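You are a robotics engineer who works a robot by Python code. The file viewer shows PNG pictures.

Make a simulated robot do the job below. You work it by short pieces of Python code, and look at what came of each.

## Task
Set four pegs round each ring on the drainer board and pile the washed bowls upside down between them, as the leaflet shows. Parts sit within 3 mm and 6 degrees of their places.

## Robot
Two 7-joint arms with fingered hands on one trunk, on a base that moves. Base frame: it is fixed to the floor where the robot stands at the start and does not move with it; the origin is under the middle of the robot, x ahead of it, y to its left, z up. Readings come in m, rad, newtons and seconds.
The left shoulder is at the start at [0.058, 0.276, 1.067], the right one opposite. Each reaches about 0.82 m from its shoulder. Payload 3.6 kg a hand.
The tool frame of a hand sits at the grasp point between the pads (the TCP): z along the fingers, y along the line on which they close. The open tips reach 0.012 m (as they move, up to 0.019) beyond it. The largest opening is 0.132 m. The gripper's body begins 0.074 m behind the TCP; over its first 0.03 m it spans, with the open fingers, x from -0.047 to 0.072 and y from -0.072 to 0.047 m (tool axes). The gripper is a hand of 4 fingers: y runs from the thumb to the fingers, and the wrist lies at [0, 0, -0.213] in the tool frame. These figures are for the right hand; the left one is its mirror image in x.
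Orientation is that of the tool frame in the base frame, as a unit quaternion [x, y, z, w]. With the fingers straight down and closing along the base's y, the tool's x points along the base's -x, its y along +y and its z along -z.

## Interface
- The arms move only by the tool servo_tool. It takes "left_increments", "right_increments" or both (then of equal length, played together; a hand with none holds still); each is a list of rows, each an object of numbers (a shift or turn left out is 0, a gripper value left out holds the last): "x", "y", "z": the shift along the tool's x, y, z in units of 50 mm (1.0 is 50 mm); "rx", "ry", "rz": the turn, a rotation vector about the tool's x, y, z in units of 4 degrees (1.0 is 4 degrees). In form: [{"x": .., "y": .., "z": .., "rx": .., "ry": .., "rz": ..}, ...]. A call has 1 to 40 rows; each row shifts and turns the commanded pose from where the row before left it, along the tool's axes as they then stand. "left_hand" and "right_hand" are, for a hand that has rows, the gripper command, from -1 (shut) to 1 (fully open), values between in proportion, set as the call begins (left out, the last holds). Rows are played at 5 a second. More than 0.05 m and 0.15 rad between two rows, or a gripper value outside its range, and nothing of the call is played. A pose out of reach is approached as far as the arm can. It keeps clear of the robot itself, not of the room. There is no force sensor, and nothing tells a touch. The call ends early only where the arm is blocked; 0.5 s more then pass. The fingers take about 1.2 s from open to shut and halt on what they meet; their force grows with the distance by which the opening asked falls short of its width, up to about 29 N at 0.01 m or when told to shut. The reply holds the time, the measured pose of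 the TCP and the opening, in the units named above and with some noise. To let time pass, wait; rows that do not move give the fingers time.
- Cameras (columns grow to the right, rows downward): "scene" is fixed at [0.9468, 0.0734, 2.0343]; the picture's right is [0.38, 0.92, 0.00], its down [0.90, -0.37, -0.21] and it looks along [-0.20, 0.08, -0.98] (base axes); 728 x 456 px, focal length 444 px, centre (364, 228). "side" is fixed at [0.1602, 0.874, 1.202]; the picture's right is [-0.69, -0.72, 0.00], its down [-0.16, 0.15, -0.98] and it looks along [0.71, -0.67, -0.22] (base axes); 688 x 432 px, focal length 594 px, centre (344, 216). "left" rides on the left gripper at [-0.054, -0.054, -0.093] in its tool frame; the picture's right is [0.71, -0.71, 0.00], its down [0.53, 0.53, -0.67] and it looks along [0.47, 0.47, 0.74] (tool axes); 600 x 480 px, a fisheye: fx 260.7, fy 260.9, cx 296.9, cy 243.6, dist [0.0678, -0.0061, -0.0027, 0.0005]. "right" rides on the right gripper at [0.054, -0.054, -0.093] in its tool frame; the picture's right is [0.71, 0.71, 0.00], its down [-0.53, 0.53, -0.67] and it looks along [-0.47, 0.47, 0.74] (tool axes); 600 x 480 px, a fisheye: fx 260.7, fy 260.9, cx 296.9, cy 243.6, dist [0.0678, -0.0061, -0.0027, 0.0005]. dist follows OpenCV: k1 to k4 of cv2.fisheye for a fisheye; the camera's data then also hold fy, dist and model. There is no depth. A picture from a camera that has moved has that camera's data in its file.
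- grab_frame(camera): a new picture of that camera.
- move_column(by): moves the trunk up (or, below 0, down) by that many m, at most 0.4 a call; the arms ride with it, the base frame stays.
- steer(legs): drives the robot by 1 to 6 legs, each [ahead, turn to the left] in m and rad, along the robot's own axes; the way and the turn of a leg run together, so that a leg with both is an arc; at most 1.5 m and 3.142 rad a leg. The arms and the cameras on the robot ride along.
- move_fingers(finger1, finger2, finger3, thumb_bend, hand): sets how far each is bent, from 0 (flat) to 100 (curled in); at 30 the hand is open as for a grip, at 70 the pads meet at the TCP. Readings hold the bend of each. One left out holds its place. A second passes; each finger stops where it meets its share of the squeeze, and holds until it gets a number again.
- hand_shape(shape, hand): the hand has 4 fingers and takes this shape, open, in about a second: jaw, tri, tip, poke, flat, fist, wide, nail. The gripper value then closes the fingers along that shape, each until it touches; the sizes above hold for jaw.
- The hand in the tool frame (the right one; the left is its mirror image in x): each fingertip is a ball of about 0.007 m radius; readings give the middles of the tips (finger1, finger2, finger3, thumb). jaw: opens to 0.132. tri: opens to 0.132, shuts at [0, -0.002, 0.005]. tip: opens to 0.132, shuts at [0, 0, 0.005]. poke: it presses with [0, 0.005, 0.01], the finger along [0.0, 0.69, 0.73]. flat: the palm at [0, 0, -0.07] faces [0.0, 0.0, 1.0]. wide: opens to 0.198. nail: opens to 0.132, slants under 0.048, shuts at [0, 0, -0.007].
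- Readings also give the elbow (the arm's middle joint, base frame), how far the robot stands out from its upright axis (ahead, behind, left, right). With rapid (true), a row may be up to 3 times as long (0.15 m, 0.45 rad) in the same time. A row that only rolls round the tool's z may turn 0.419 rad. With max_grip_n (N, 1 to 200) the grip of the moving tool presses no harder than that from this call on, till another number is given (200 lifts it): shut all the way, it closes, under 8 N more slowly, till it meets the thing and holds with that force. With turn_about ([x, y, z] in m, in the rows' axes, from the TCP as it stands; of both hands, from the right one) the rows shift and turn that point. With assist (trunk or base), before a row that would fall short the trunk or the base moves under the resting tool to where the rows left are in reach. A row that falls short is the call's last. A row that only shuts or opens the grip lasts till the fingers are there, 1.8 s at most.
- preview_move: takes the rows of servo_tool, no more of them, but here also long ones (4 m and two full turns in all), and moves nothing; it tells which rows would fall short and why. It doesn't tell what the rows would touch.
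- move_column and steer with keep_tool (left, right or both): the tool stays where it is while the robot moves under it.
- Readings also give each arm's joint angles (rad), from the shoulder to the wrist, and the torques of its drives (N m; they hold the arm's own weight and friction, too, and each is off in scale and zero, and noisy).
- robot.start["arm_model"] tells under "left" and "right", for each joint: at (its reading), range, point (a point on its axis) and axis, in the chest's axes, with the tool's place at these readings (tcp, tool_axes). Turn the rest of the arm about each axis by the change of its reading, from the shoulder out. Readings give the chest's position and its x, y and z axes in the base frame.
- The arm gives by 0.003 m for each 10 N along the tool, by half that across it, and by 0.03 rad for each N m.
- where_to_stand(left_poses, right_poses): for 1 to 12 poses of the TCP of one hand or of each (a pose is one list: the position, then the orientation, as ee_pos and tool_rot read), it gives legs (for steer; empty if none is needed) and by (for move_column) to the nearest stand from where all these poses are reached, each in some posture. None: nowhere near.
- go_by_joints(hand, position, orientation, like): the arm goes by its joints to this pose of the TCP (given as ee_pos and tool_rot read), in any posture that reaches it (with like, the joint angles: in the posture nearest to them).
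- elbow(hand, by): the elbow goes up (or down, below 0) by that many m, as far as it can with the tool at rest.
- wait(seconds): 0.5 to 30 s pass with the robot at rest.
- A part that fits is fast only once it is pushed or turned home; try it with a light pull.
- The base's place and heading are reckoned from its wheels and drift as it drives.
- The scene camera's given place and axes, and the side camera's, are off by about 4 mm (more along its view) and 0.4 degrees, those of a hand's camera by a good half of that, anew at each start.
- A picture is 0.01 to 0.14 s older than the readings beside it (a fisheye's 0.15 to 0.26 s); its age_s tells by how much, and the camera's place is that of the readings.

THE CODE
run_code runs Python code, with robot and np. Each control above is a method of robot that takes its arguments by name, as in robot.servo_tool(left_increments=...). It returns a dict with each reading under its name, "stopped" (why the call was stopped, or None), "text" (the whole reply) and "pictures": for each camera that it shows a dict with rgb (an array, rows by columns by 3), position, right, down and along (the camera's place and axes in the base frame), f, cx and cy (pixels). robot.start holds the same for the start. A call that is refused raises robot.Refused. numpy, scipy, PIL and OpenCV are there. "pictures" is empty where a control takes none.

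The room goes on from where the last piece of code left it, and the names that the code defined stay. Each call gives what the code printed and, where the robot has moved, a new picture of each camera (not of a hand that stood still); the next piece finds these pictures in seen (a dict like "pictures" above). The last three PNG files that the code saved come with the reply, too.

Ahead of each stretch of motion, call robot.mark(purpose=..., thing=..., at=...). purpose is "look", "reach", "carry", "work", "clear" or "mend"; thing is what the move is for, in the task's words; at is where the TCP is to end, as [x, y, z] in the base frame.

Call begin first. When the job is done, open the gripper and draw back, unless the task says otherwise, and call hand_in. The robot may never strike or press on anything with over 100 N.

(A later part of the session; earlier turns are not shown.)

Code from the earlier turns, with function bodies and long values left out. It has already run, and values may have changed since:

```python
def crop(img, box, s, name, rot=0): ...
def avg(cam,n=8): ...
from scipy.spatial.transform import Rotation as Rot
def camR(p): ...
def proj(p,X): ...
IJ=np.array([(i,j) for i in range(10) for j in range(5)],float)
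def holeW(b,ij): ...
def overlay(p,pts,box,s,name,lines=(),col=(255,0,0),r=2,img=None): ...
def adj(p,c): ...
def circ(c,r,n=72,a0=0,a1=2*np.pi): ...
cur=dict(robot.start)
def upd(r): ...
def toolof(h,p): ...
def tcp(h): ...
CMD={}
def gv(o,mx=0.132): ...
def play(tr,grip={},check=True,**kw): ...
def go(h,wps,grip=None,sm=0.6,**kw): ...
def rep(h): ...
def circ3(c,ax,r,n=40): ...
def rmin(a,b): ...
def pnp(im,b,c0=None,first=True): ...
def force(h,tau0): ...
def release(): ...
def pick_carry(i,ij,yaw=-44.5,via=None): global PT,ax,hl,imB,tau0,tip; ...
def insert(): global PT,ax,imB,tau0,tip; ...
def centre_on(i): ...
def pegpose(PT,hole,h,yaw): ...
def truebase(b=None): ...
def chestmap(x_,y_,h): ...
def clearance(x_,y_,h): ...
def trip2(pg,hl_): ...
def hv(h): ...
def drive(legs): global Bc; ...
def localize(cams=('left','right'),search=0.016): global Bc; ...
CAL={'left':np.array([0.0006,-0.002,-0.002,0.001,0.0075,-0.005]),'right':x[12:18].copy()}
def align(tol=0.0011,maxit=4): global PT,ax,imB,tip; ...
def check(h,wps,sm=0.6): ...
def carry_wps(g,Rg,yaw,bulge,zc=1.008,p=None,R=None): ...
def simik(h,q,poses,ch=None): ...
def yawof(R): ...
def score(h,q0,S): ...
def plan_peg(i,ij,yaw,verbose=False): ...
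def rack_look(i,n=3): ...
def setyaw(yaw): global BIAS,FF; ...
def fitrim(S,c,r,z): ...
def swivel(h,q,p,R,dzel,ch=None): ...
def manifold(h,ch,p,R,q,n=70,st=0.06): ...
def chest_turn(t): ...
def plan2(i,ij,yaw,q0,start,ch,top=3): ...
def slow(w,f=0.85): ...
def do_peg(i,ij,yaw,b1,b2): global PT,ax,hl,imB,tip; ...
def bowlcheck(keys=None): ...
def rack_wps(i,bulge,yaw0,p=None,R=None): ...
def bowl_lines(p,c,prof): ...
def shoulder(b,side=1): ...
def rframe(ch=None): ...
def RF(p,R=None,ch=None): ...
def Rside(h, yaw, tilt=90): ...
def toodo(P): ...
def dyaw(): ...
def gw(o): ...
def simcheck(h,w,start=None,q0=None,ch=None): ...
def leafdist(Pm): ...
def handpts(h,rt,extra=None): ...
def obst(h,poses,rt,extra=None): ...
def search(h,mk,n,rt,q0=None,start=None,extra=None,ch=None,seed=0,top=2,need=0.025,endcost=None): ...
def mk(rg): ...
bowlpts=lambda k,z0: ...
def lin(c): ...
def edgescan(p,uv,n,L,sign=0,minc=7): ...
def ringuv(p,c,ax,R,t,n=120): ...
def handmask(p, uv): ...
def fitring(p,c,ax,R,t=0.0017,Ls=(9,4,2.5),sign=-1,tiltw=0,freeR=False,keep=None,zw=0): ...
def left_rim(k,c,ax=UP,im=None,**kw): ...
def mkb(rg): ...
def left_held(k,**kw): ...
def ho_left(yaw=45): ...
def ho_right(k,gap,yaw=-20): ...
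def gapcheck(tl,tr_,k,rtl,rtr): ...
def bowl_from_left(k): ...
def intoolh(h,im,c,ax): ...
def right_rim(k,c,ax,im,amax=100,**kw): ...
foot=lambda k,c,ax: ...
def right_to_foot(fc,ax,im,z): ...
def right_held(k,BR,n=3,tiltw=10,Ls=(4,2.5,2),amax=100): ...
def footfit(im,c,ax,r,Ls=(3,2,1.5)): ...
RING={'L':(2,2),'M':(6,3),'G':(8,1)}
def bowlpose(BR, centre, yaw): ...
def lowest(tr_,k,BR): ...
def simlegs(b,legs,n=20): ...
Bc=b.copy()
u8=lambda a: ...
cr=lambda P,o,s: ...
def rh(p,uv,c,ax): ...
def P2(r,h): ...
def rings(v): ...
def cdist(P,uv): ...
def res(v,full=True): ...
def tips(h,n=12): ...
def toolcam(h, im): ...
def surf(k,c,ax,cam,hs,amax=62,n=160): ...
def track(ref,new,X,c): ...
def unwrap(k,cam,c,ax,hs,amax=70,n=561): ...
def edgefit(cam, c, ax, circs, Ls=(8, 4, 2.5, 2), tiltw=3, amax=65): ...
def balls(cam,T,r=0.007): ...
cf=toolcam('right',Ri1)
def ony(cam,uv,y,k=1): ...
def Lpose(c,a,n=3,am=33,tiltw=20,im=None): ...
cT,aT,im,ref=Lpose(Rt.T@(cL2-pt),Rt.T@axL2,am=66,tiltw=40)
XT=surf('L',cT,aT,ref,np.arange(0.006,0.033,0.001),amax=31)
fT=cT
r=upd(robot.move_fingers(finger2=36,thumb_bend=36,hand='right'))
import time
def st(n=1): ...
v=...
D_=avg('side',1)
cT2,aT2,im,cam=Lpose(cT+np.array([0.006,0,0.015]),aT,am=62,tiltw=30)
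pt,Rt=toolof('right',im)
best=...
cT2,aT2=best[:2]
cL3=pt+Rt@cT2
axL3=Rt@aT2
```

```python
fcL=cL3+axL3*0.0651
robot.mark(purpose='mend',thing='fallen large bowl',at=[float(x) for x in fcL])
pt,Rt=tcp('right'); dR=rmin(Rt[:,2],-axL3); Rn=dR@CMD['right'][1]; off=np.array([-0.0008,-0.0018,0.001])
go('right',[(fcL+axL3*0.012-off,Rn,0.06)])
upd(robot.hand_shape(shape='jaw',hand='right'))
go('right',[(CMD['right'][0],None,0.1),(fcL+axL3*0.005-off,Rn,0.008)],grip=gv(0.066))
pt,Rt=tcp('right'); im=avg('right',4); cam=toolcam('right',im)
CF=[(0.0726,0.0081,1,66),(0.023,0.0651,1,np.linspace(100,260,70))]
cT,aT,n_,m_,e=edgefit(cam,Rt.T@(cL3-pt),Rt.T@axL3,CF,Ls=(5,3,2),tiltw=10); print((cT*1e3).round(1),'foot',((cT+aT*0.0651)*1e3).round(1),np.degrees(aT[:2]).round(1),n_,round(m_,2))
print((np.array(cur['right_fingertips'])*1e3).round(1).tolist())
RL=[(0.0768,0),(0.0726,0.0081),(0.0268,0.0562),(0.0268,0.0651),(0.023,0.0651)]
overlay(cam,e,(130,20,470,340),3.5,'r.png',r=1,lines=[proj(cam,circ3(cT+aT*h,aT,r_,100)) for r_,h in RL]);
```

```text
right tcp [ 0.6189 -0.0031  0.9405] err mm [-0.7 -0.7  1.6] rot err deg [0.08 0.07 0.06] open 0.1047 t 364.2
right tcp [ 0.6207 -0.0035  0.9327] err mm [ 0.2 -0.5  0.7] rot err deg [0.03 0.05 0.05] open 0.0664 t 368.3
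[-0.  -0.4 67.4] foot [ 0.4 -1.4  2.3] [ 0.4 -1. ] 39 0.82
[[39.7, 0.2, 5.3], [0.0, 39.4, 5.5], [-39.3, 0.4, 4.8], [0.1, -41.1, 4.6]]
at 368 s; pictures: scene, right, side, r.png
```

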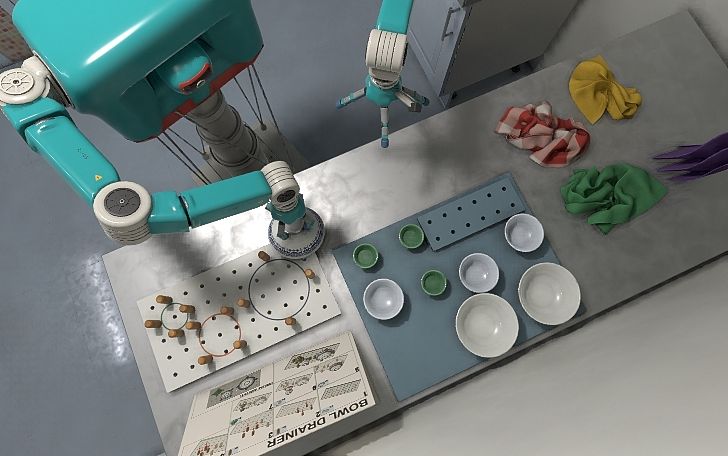

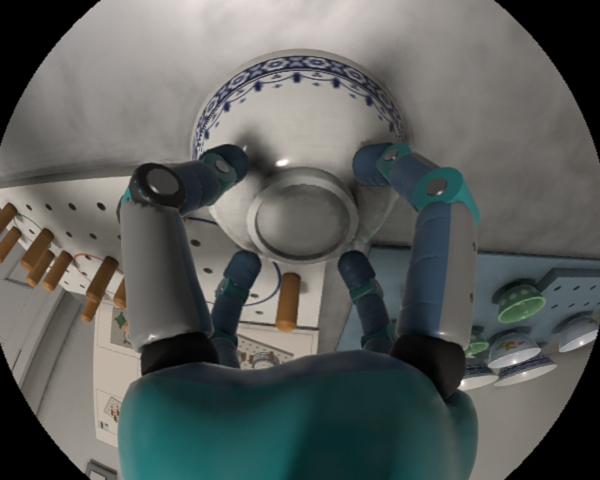

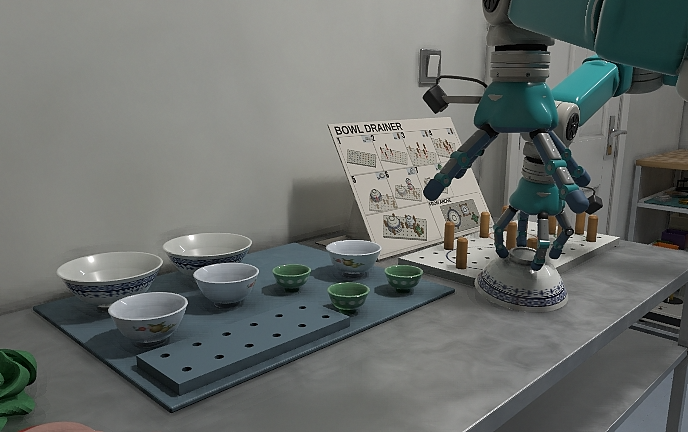

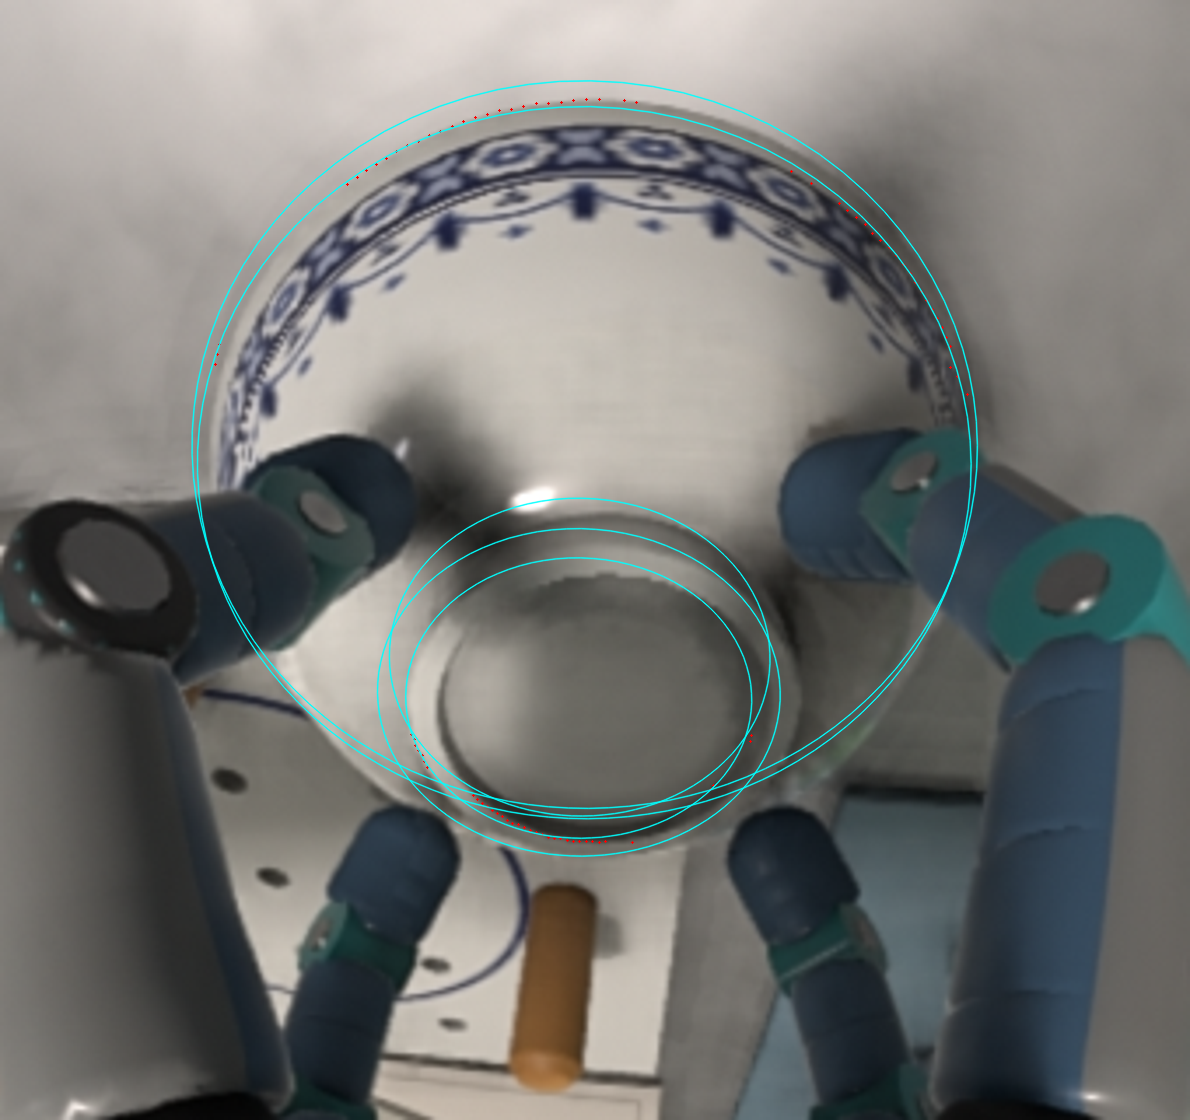

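```python
def multi(cam,c,a,circs,span=0.004,**kw):
    best=None
    for d in [(0,0,0)]+[(x,y,0) for x in(-1,0,1) for y in(-1,0,1) if x or y]+[(0,0,1),(0,0,-1)]:
        o=edgefit(cam,c+np.array(d)*span,a,circs,**kw)
        if best is None or o[2]>best[2]: best=o
    return best
cT,aT,n_,m_,e=multi(cam,Rt.T@(cL3-pt),Rt.T@axL3,CF,Ls=(5,3,2),tiltw=10); print((cT*1e3).round(1),'foot',((cT+aT*0.0651)*1e3).round(1),np.degrees(aT[:2]).round(1),n_,round(m_,2))
overlay(cam,e,(130,20,470,340),3.5,'r.png',r=1,lines=[proj(cam,circ3(cT+aT*h,aT,r_,100)) for r_,h in RL]);
print(pt+Rt@cT,Rt@aT)
cT_,aT_,n_,m_,e=multi(cf,np.array([0.001,0,0.067]),np.array([0,0,-1.]),CF,Ls=(5,3,2),tiltw=10); print('attempt 2',(cT_*1e3).round(1),'foot',((cT_+aT_*0.0651)*1e3).round(1),np.degrees(aT_[:2]).round(1),n_,round(m_,2))
```

```text
[ 0.   3.3 69.5] foot [0.5 3.3 4.4] [0.4 0. ] 155 0.14
[ 0.6317 -0.0069  0.8641] [-0.1291  0.0878  0.9877]
attempt 2 [ 2.1 -0.3 64.8] foot [ 1.2 -1.  -0.3] [-0.8 -0.6] 158 0.16
at 368 s; pictures: r.png
```

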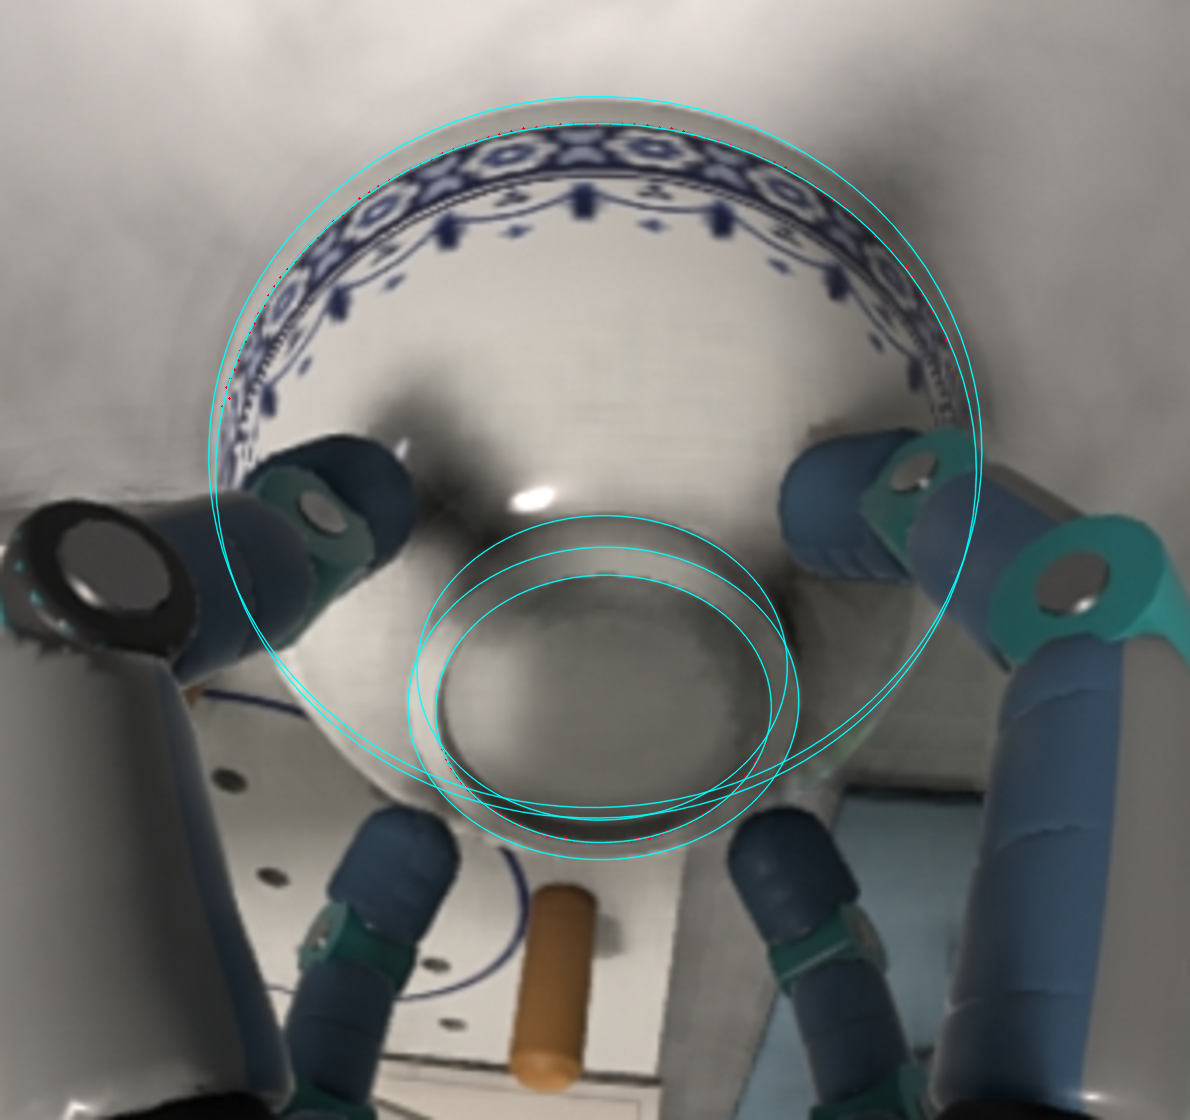

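```python
def Lfit(c,a,n=2,robust=False,im=None):
    im=im or avg('right',n); cam=toolcam('right',im)
    o=edgefit(cam,c,a,CF,Ls=(6,3,2),tiltw=10)
    if robust or o[2]<90: o=multi(cam,c,a,CF,Ls=(5,3,2),tiltw=10)
    print('rim',(o[0]*1e3).round(1),'foot',((o[0]+o[1]*0.0651)*1e3).round(1),np.degrees(o[1][:2]).round(1),o[2],round(o[3],2),'tips',(np.array(cur['right_fingertips'])*1e3).round(1).tolist(),cur['clock'])
    return o[0],o[1],im,cam
pt,Rt=tcp('right'); d=np.array([0.0002,0.0023,0.0032]); tau0=np.array(cur['right_joint torques'])
go('right',[(CMD['right'][0]+Rt@d,None,0.01)],grip=gv(0.061))
p2,R2=tcp('right'); cT,aT,im,cam=Lfit(R2.T@(pt+Rt@cT-p2),aT,robust=True); print(force('right',tau0))
overlay(cam,[],(130,20,470,340),3.5,'r.png',r=1,lines=[proj(cam,circ3(cT+aT*h,aT,r_,100)) for r_,h in RL]);
```

```text
right tcp [ 0.6216 -0.002   0.9311] err mm [-0.8 -0.6  2.3] rot err deg [-0.03 -0.01  0.03] open 0.0606 t 369.8
rim [-0.3  0.8 67.3] foot [-0.   0.9  2.2] [0.3 0.1] 157 0.15 tips [[36.6, 0.0, 5.3], [0.5, 37.2, 6.2], [-38.5, -0.1, 4.8], [0.0, -37.0, 5.1]] 369.8
[ 0.2894 -0.6755  1.0833]
at 370 s; pictures: scene, right, side, r.png
```

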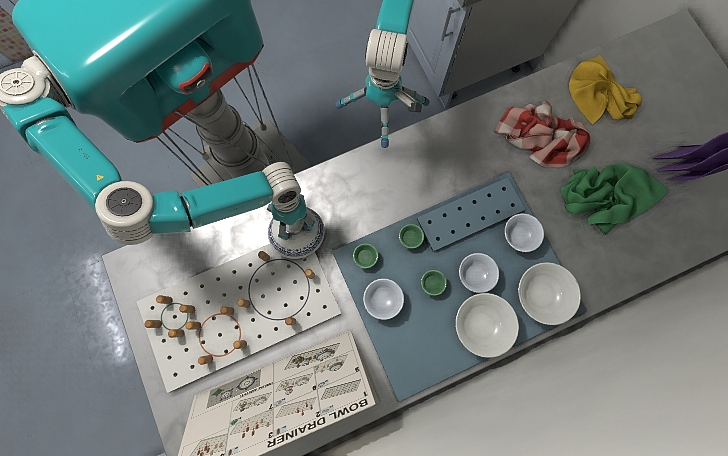

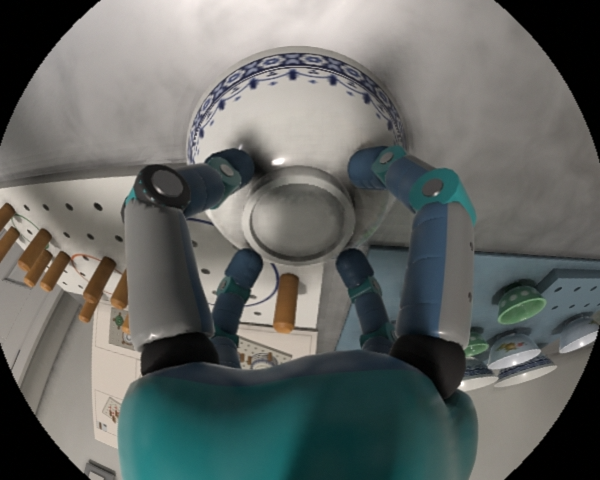

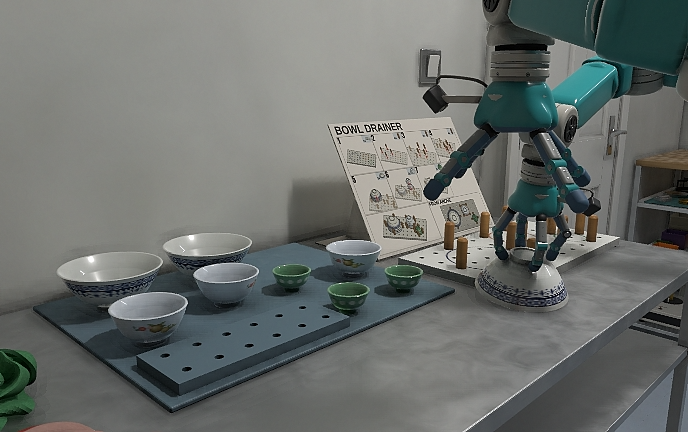

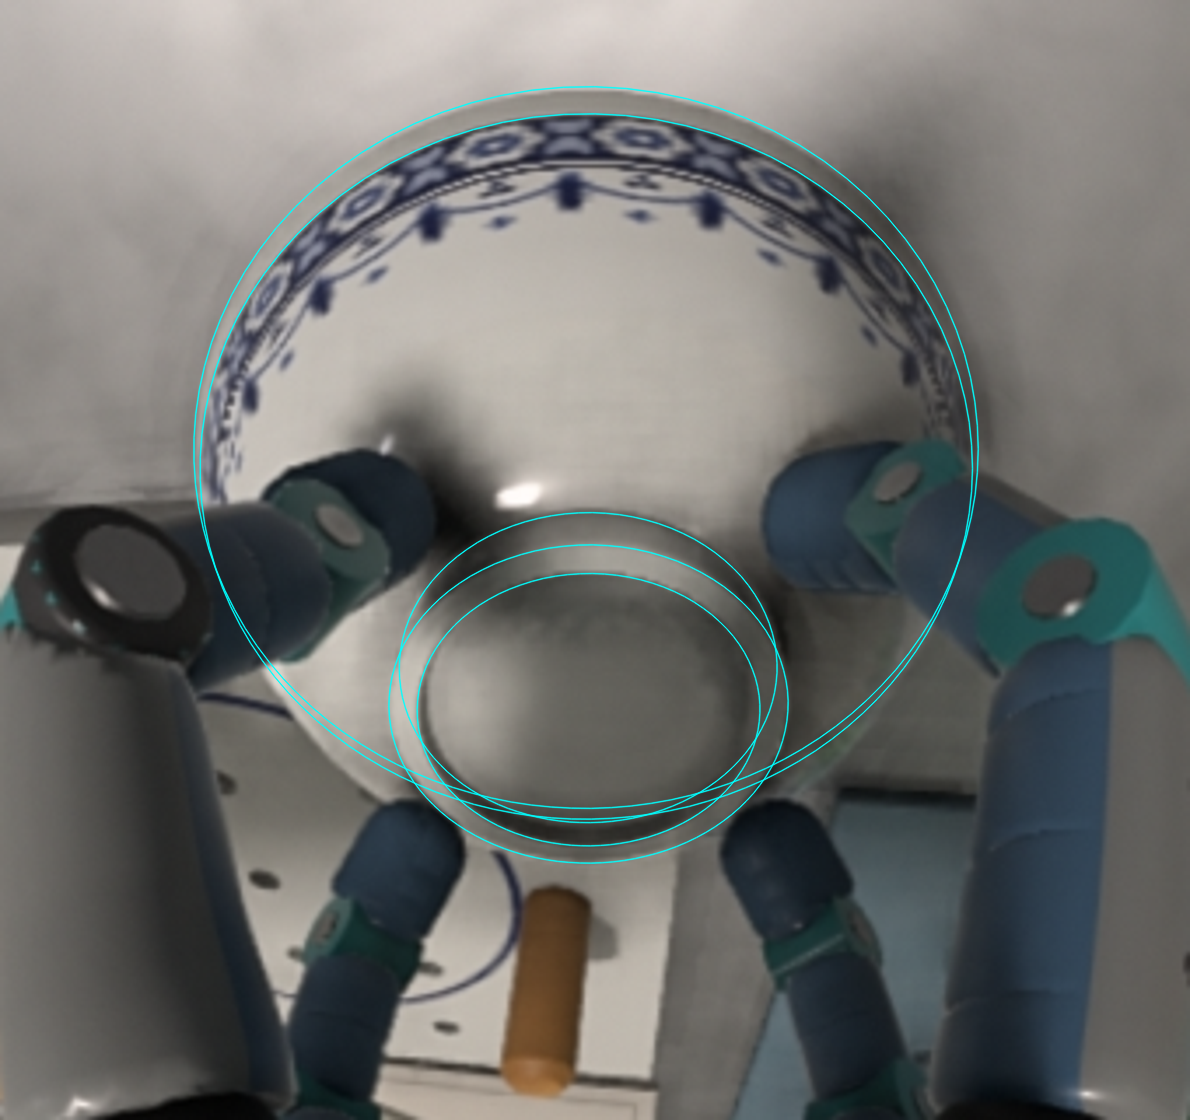

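```python
p0,R0=CMD['right']
play({'right':[(p0+R0@np.array([0,0,0.001]),R0)]*7},{'right':gv(0.025)},check=False); rep('right')
cT,aT,im,cam=Lfit(cT,aT); print(force('right',tau0),cur['right_bend'])
overlay(cam,[],(175,130,425,300),5,'r.png',r=1,lines=[proj(cam,circ3(cT+aT*h,aT,r_,100)) for r_,h in RL]);
```

```text
right tcp [ 0.6233 -0.0017  0.9296] err mm [ 0.8 -0.2  1.8] rot err deg [-0.17 -0.22  0.02] open 0.0511 t 371.7
rim [ 0.8  0.4 66.4] foot [1.  0.4 1.3] [0.1 0. ] 151 0.15 tips [[30.0, 0.3, 4.9], [-0.8, 33.8, 6.0], [-35.3, 0.2, 4.3], [-0.5, -31.4, 4.5]] 371.7
[-0.0313 -0.4934  4.6945] [56.0, 53.0, 53.0, 55.0]
at 372 s; pictures: scene, right, side, r.png
```

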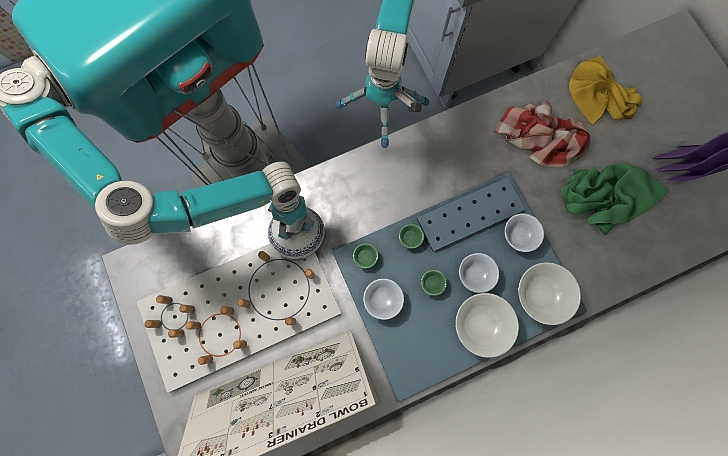

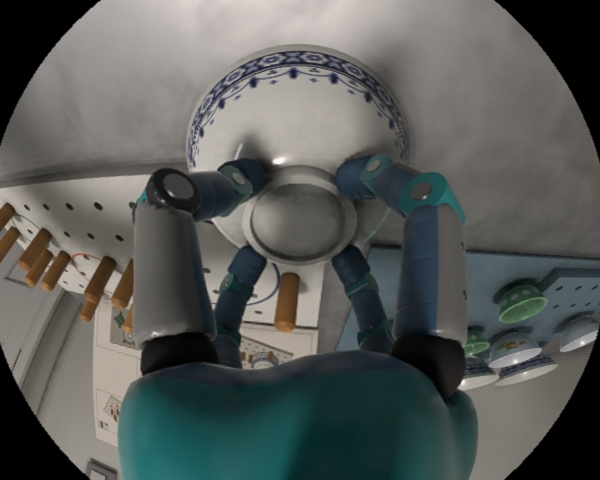

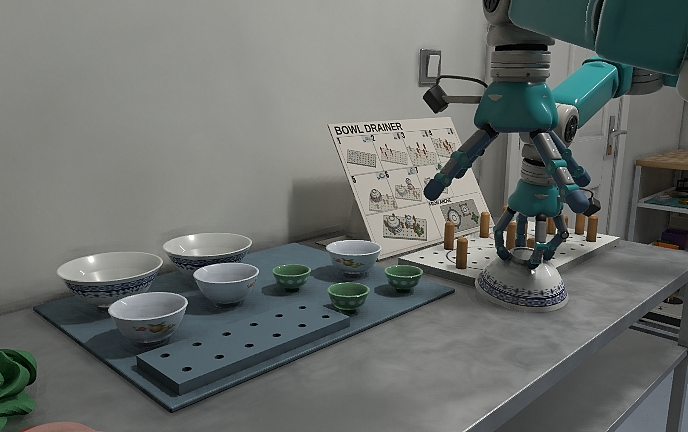

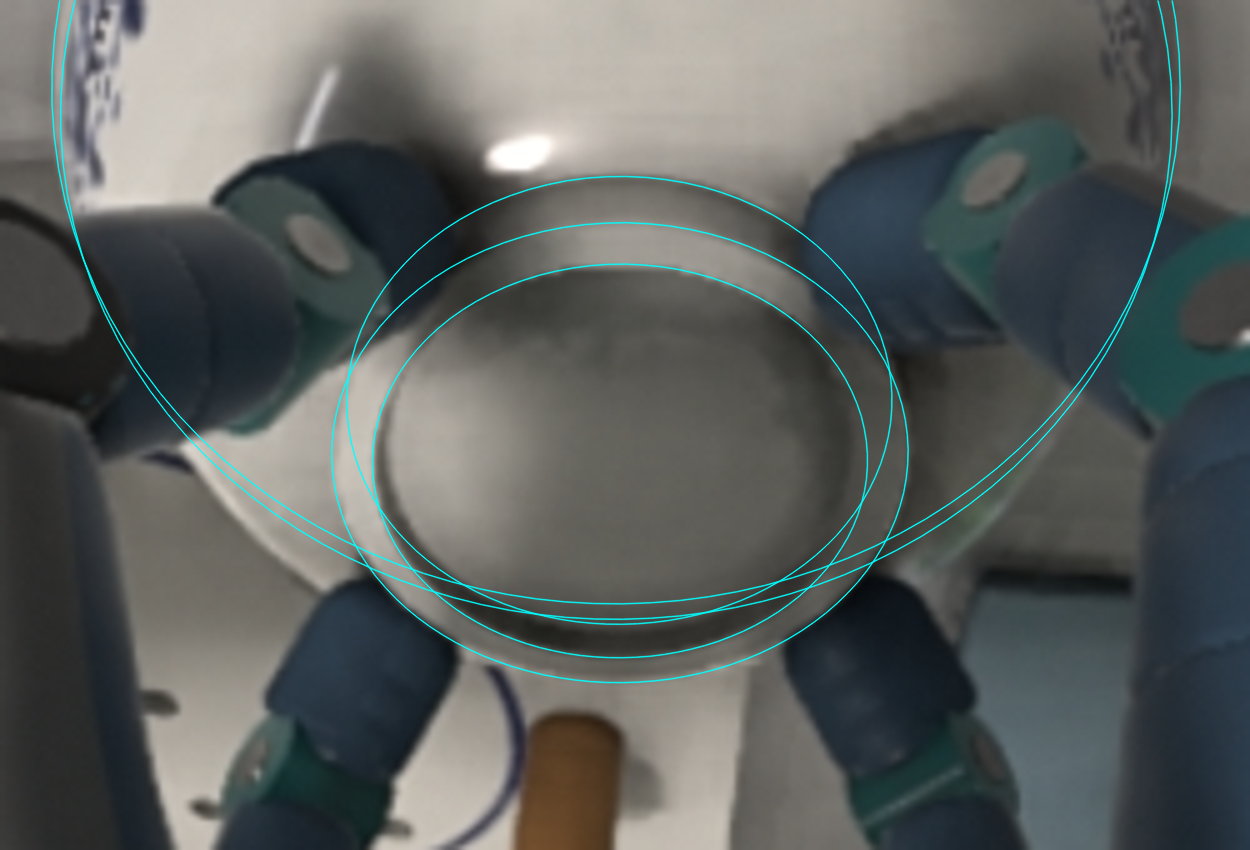

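```python
ref=cam; XT=surf('L',cT,aT,ref,np.arange(0.006,0.033,0.001),amax=55); fT=cT+aT*0.0651
go('right',[(CMD['right'][0]+np.array([0,0,0.003]),None,0.006),(CMD['right'][0]+np.array([0,0,0.011]),None,0.015)],check=False)
im,v=st(); print(force('right',tau0))
D_=avg('side',1); crop(D_['rgb'],(450,200,600,330),7,'d.png')
```

```text
right tcp [ 0.6227 -0.0007  0.94  ] err mm [0.2 0.8 1.2] rot err deg [0.08 0.15 0.02] open 0.0509 t 373.9
shift [-0.35  0.03 -0.05] turn [ 0.57  1.05 -0.23] 0.17 tips [[28.9, 0.5, 4.3], [-0.8, 33.8, 6.0], [-35.0, 0.4, 5.9], [-0.8, -29.9, 4.4]] 373.9 0.36
[ 0.016  -1.2936 -8.5855]
at 374 s; pictures: scene, right, side, d.png
```

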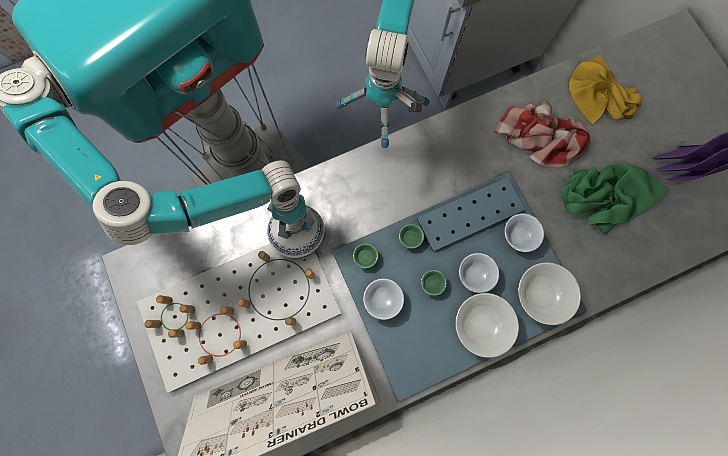

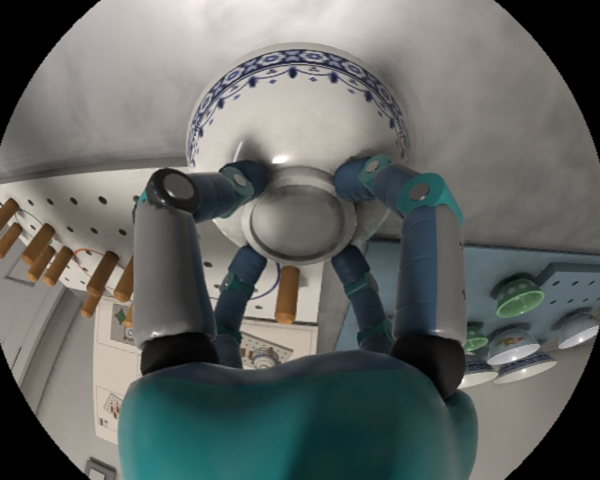

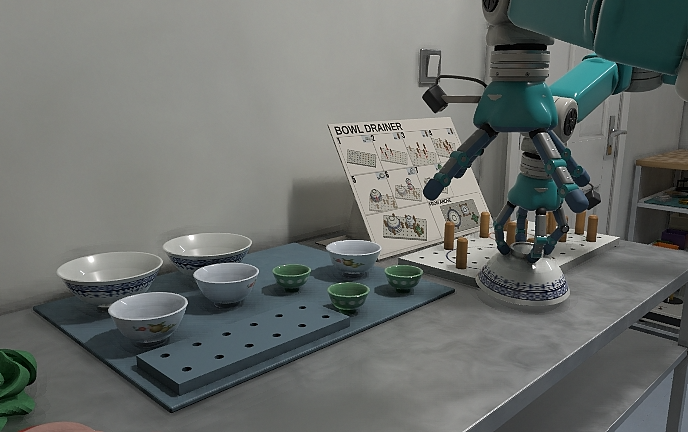

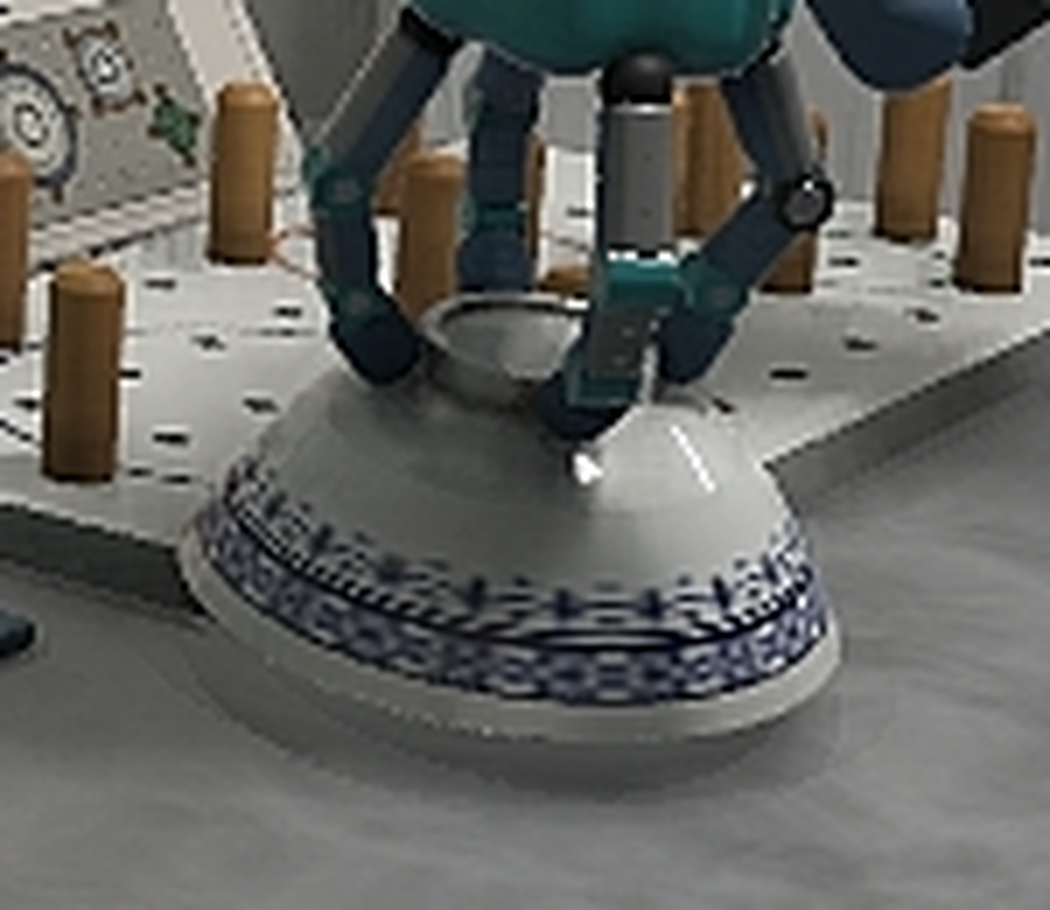

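```python
robot.mark(purpose='carry',thing='large bowl to the blue ring',at=[float(x) for x in holeW(Bc,np.array([[2,2]]))[0]+[0,0,0.068]])
def inhand(v,cT,aT,fT):
    Rv=Rot.from_rotvec(v[3:]*0.01745); return fT+v[:3]*1e-3+Rv.apply(cT-fT),Rv.apply(aT)
cH,aH=inhand(v,cT,aT,fT); BR=dict(c=cH,ax=-aH)
pt,Rt=tcp('right'); cw=pt+Rt@cH; print(cw)
p1,R1=bowlpose(BR,cw+[0,0,0.010],-45)
go('right',[(p1,R1,0.015)],check=False)
im,v=st(); print(force('right',tau0))
```

```text
[ 0.6296 -0.0052  0.8742]
right tcp [ 0.629  -0.0061  0.9516] err mm [-0.7 -0.2  1.1] rot err deg [-0.2   0.23  0.19] open 0.0509 t 375.7
shift [-0.33  0.13  0.09] turn [ 0.79  1.02 -0.25] 0.21 tips [[28.9, 0.5, 4.3], [-0.8, 33.8, 6.0], [-35.0, 0.4, 5.9], [-0.8, -29.9, 4.4]] 375.7 0.51
[ 0.6243 -0.2846 -9.1746]
at 376 s; pictures: scene, right, side
```

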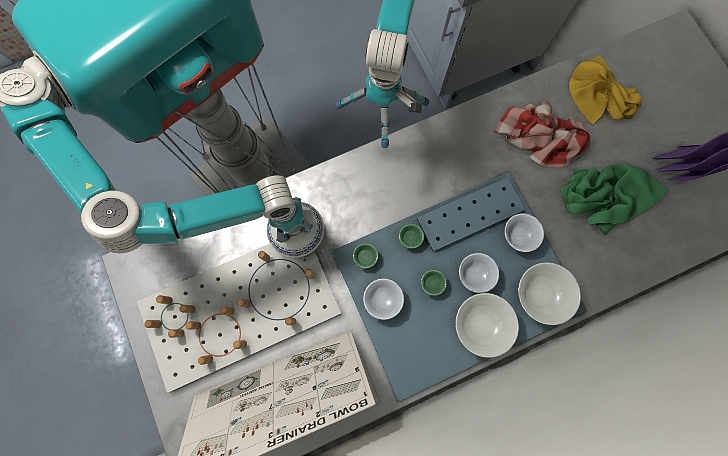

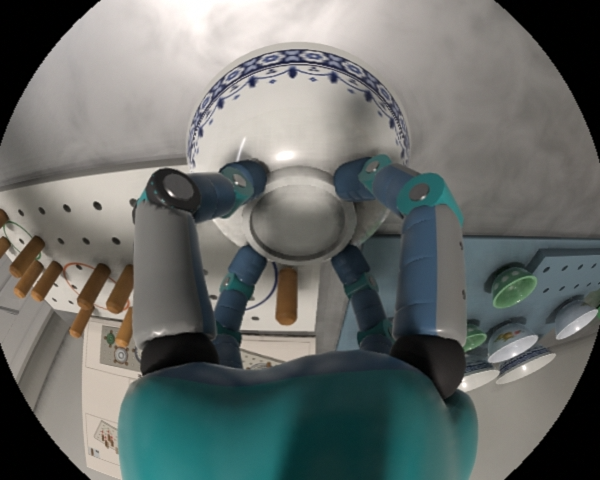

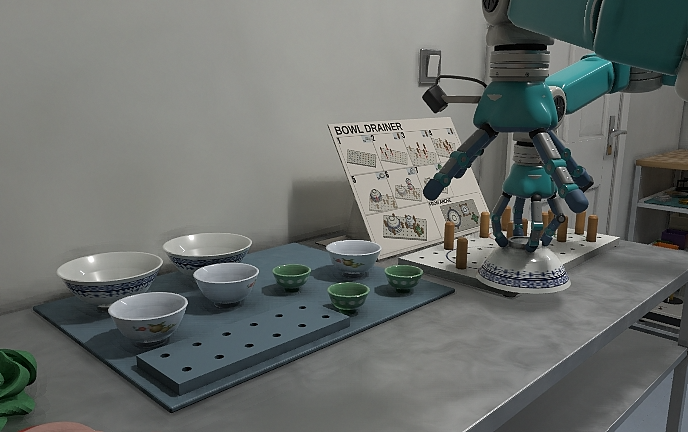

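```python
cH,aH=inhand(v,cT,aT,fT); BR=dict(c=cH,ax=-aH)
ring=holeW(Bc,np.array([[2,2]]))[0]; pt,Rt=tcp('right'); cw=pt+Rt@cH
pa,Ra_=bowlpose(BR,np.r_[cw[:2],0.938],-45); pb,_=bowlpose(BR,np.r_[ring[:2],0.941],-45); pc,_=bowlpose(BR,np.r_[ring[:2],0.932],-45)
go('right',[(pa,Ra_,0.07),(pb+[0.001,0.0015,0],None,0.1),(pc+[0.001,0.0015,-0.001],None,0.03)],sm=0.7,check=False)
im,v=st()
def overring(k,cH,aH,im,dbg=True):
    a=adj(im,CAL['right']); pt,Rt=toolof('right',im)
    try:
        q,n,e=pnp(a,Bc)
    except Exception as ex:
        q,n,e=a,0,9
    Rq=camR(q).T@camR(a); cw=q['position']+Rq@(pt+Rt@cH-a['position']); aw=Rq@Rt@aH; ring=holeW(Bc,np.array([RING[k]]))[0]
    print('holes',n,round(e,2),'bowl-ring mm',((cw-ring)*1e3).round(1),'tilt',np.degrees(aw[:2]).round(1),'by arm alone',((pt+Rt@cH-ring)*1e3).round(1))
    return cw-ring,aw,q
cH,aH=inhand(v,cT,aT,fT); d,aw,q=overring('L',cH,aH,im)
overlay(q,proj(q,holeW(Bc,IJ)),(0,0,600,380),2.2,'r.png',r=2,lines=[proj(q,circ(ring+d,0.0768))]);
```

```text
right tcp [ 0.7583 -0.1038  0.9961] err mm [-0.4  0.7 -1.4] rot err deg [0.03 0.05 0.11] open 0.0503 t 380.5
shift [-0.28 -0.03 -0.17] turn [ 0.51  1.06 -0.32] 0.31 tips [[28.9, 0.5, 4.3], [-0.8, 33.8, 6.0], [-35.0, 0.4, 5.9], [-0.8, -29.9, 4.4]] 380.5 0.5
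holes 13 0.06 bowl-ring mm [ 0.6  1.7 59.2] tilt [ 0.1 -0.1] by arm alone [ 0.5  2.4 62.5]
at 381 s; pictures: scene, right, side, r.png
```

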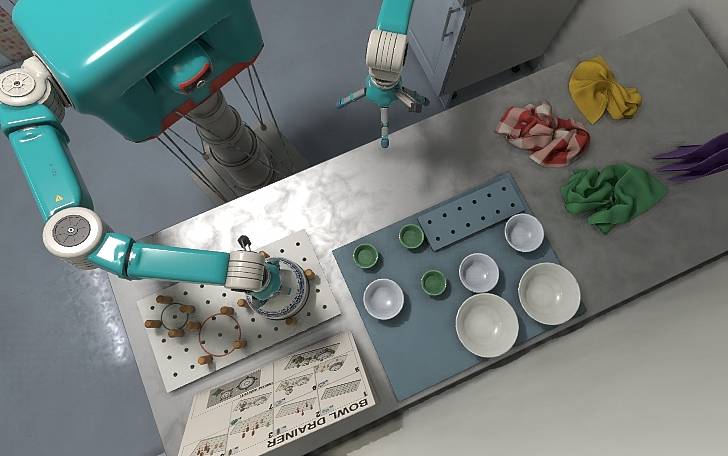

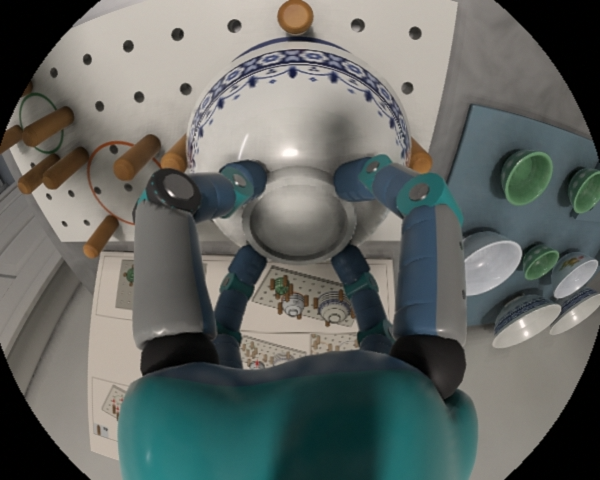

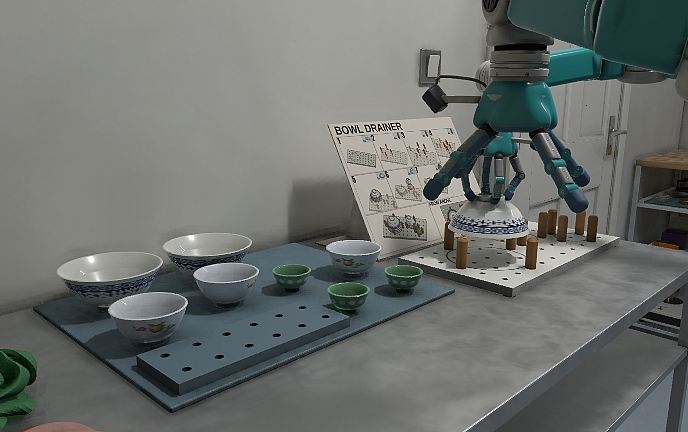

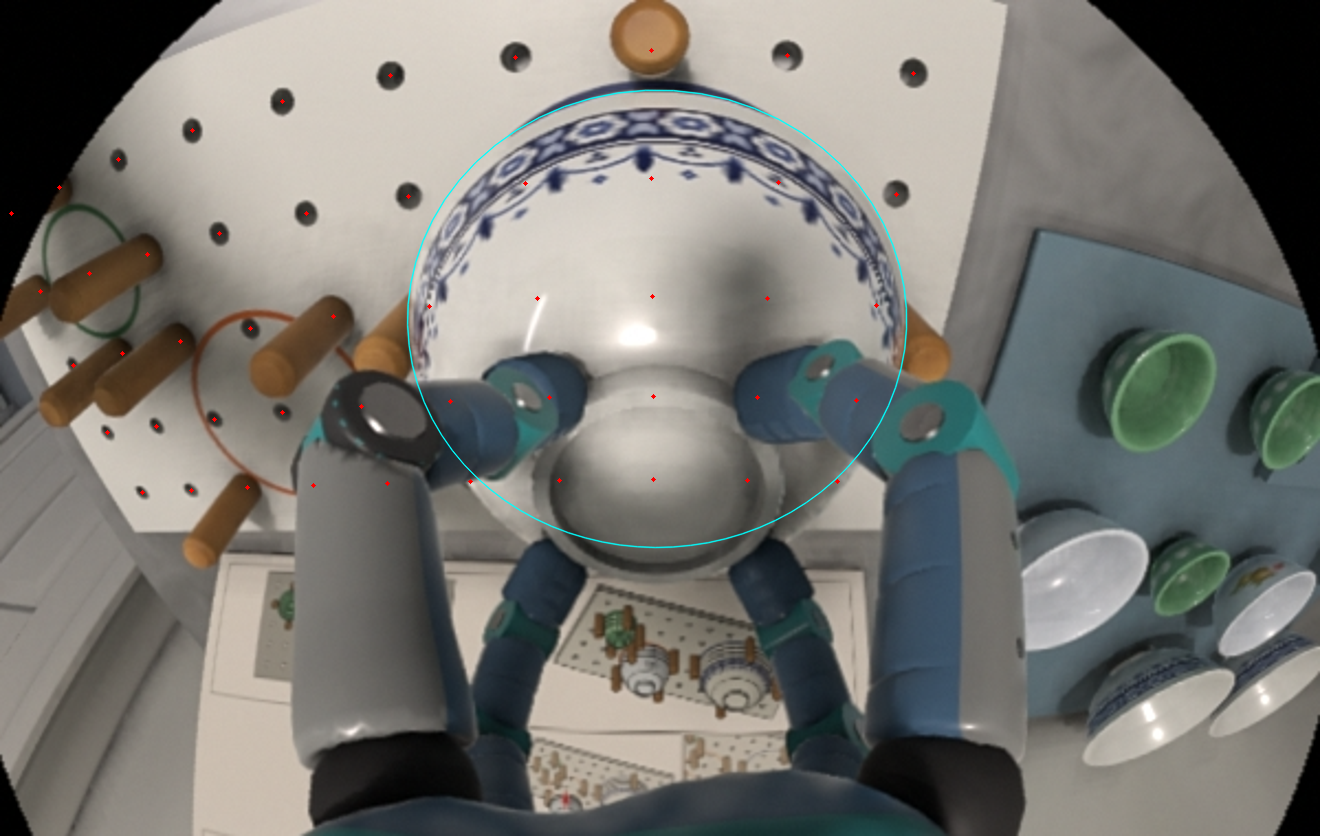

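```python
p0,R0=CMD['right']
go('right',[(p0+[-0.0005,-0.0012,-0.005],None,0.02),(p0+[-0.0005,-0.0012,-0.049],None,0.04)],check=False)
im,v=st(); cH,aH=inhand(v,cT,aT,fT); d,aw,q=overring('L',cH,aH,im); tau0=np.array(cur['right_joint torques'])
overlay(q,proj(q,holeW(Bc,IJ)),(0,0,600,380),2.2,'r.png',r=2,lines=[proj(q,circ(ring+d,0.0768))]);
```

```text
right tcp [ 0.7568 -0.1073  0.9489] err mm [-1.4 -1.7  0.3] rot err deg [-0.03  0.26  0.13] open 0.0503 t 383.0
shift [-0.08 -0.26 -0.4 ] turn [ 0.25  0.72 -0.27] 0.38 tips [[28.9, 0.5, 4.3], [-0.8, 33.8, 6.0], [-35.0, 0.4, 5.9], [-0.8, -29.9, 4.4]] 383.0 0.49
holes 14 0.08 bowl-ring mm [ 0.3 -1.2 13. ] tilt [-0.5 -0.1] by arm alone [-1.  -1.4 15.4]
at 383 s; pictures: scene, right, side, r.png
```

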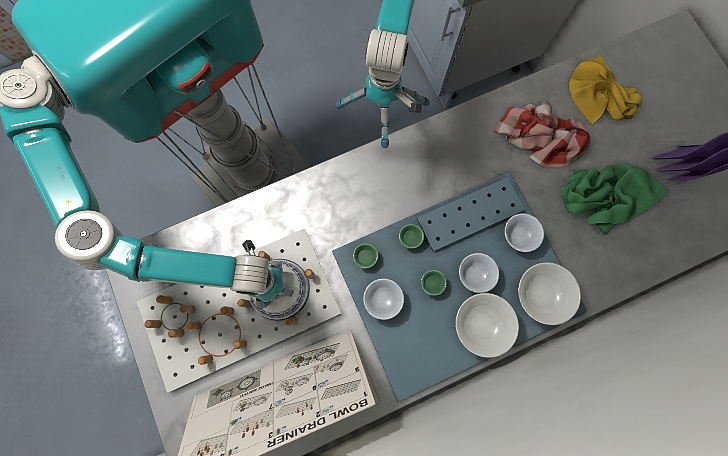

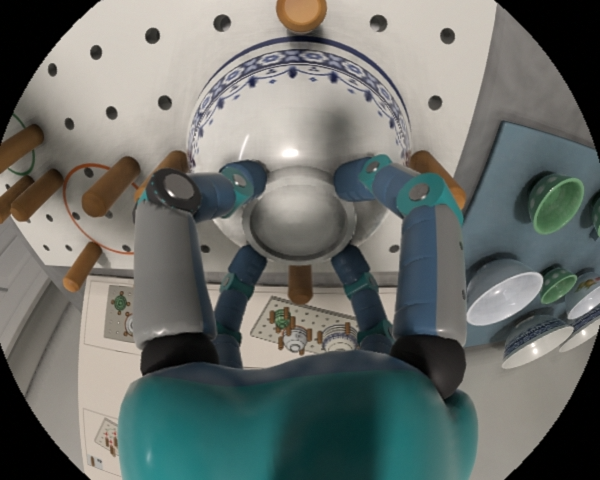

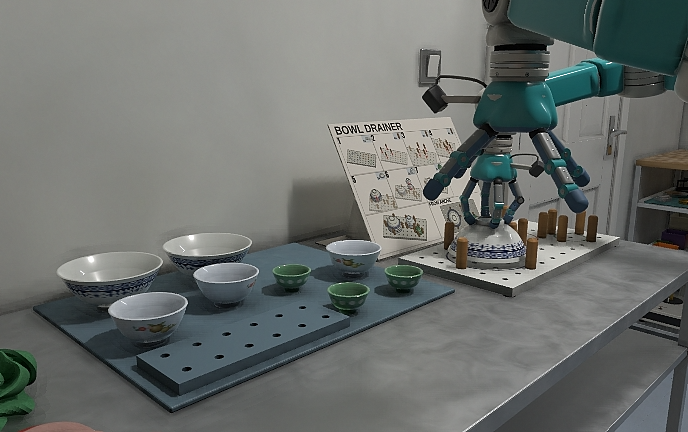

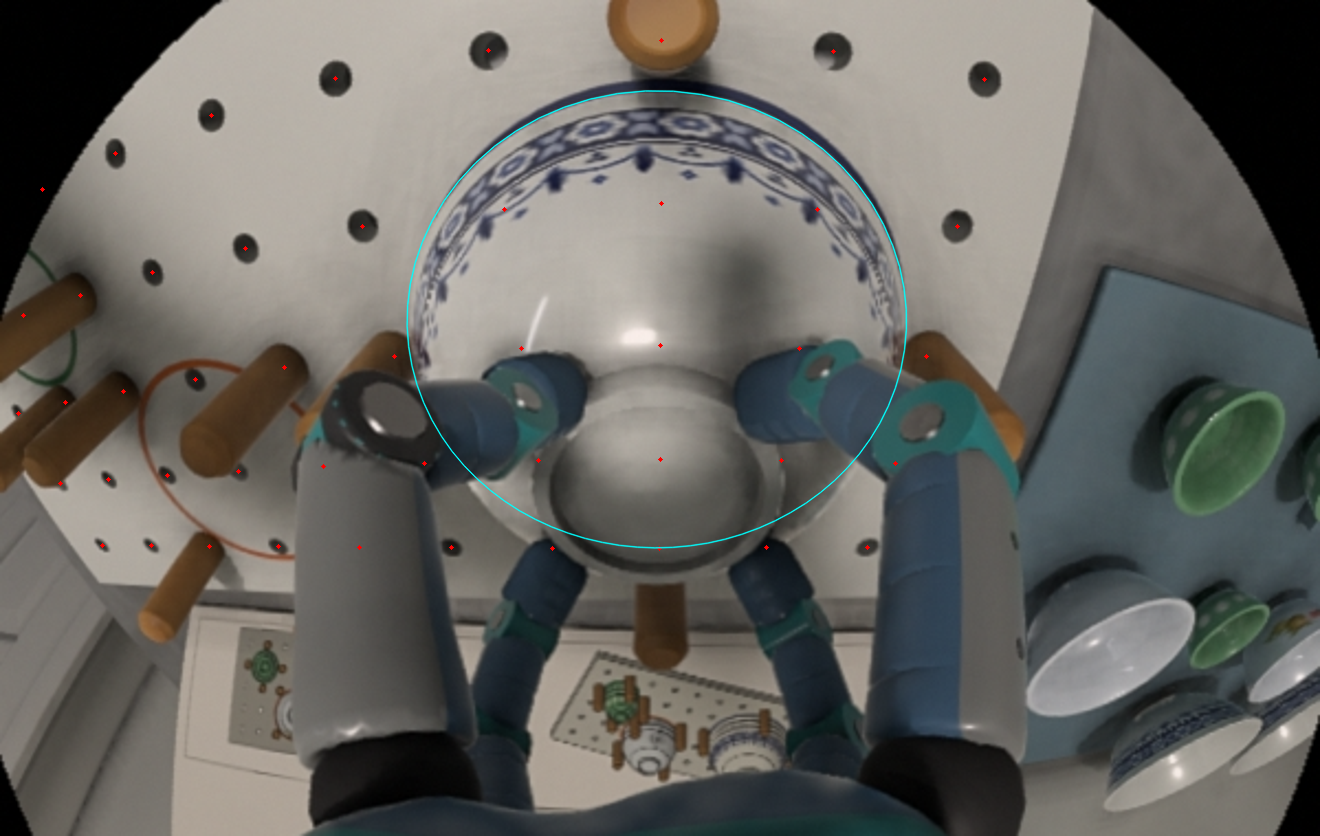

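```python
p0,R0=CMD['right']
go('right',[(p0+[-0.0002,0.0013,-0.0135],None,0.015)],check=False)
im,v=st(); cH,aH=inhand(v,cT,aT,fT); d,aw,q=overring('L',cH,aH,im); print(force('right',tau0))
```

```text
right tcp [ 0.757  -0.1053  0.938 ] err mm [-1. -1.  3.] rot err deg [-0.   -0.03  0.08] open 0.0507 t 385.1
shift [-0.03 -0.37 -0.55] turn [ 0.14  0.64 -0.33] 0.41 tips [[28.9, 0.5, 4.3], [-0.8, 33.8, 6.0], [-35.0, 0.4, 5.9], [-0.8, -29.9, 4.4]] 385.1 0.47
holes 11 0.06 bowl-ring mm [-0.1  0.1  1.5] tilt [-0.8 -0.1] by arm alone [-0.4  0.6  4.7]
[1.5069 1.2358 8.7057]
at 385 s; pictures: scene, right, side
```

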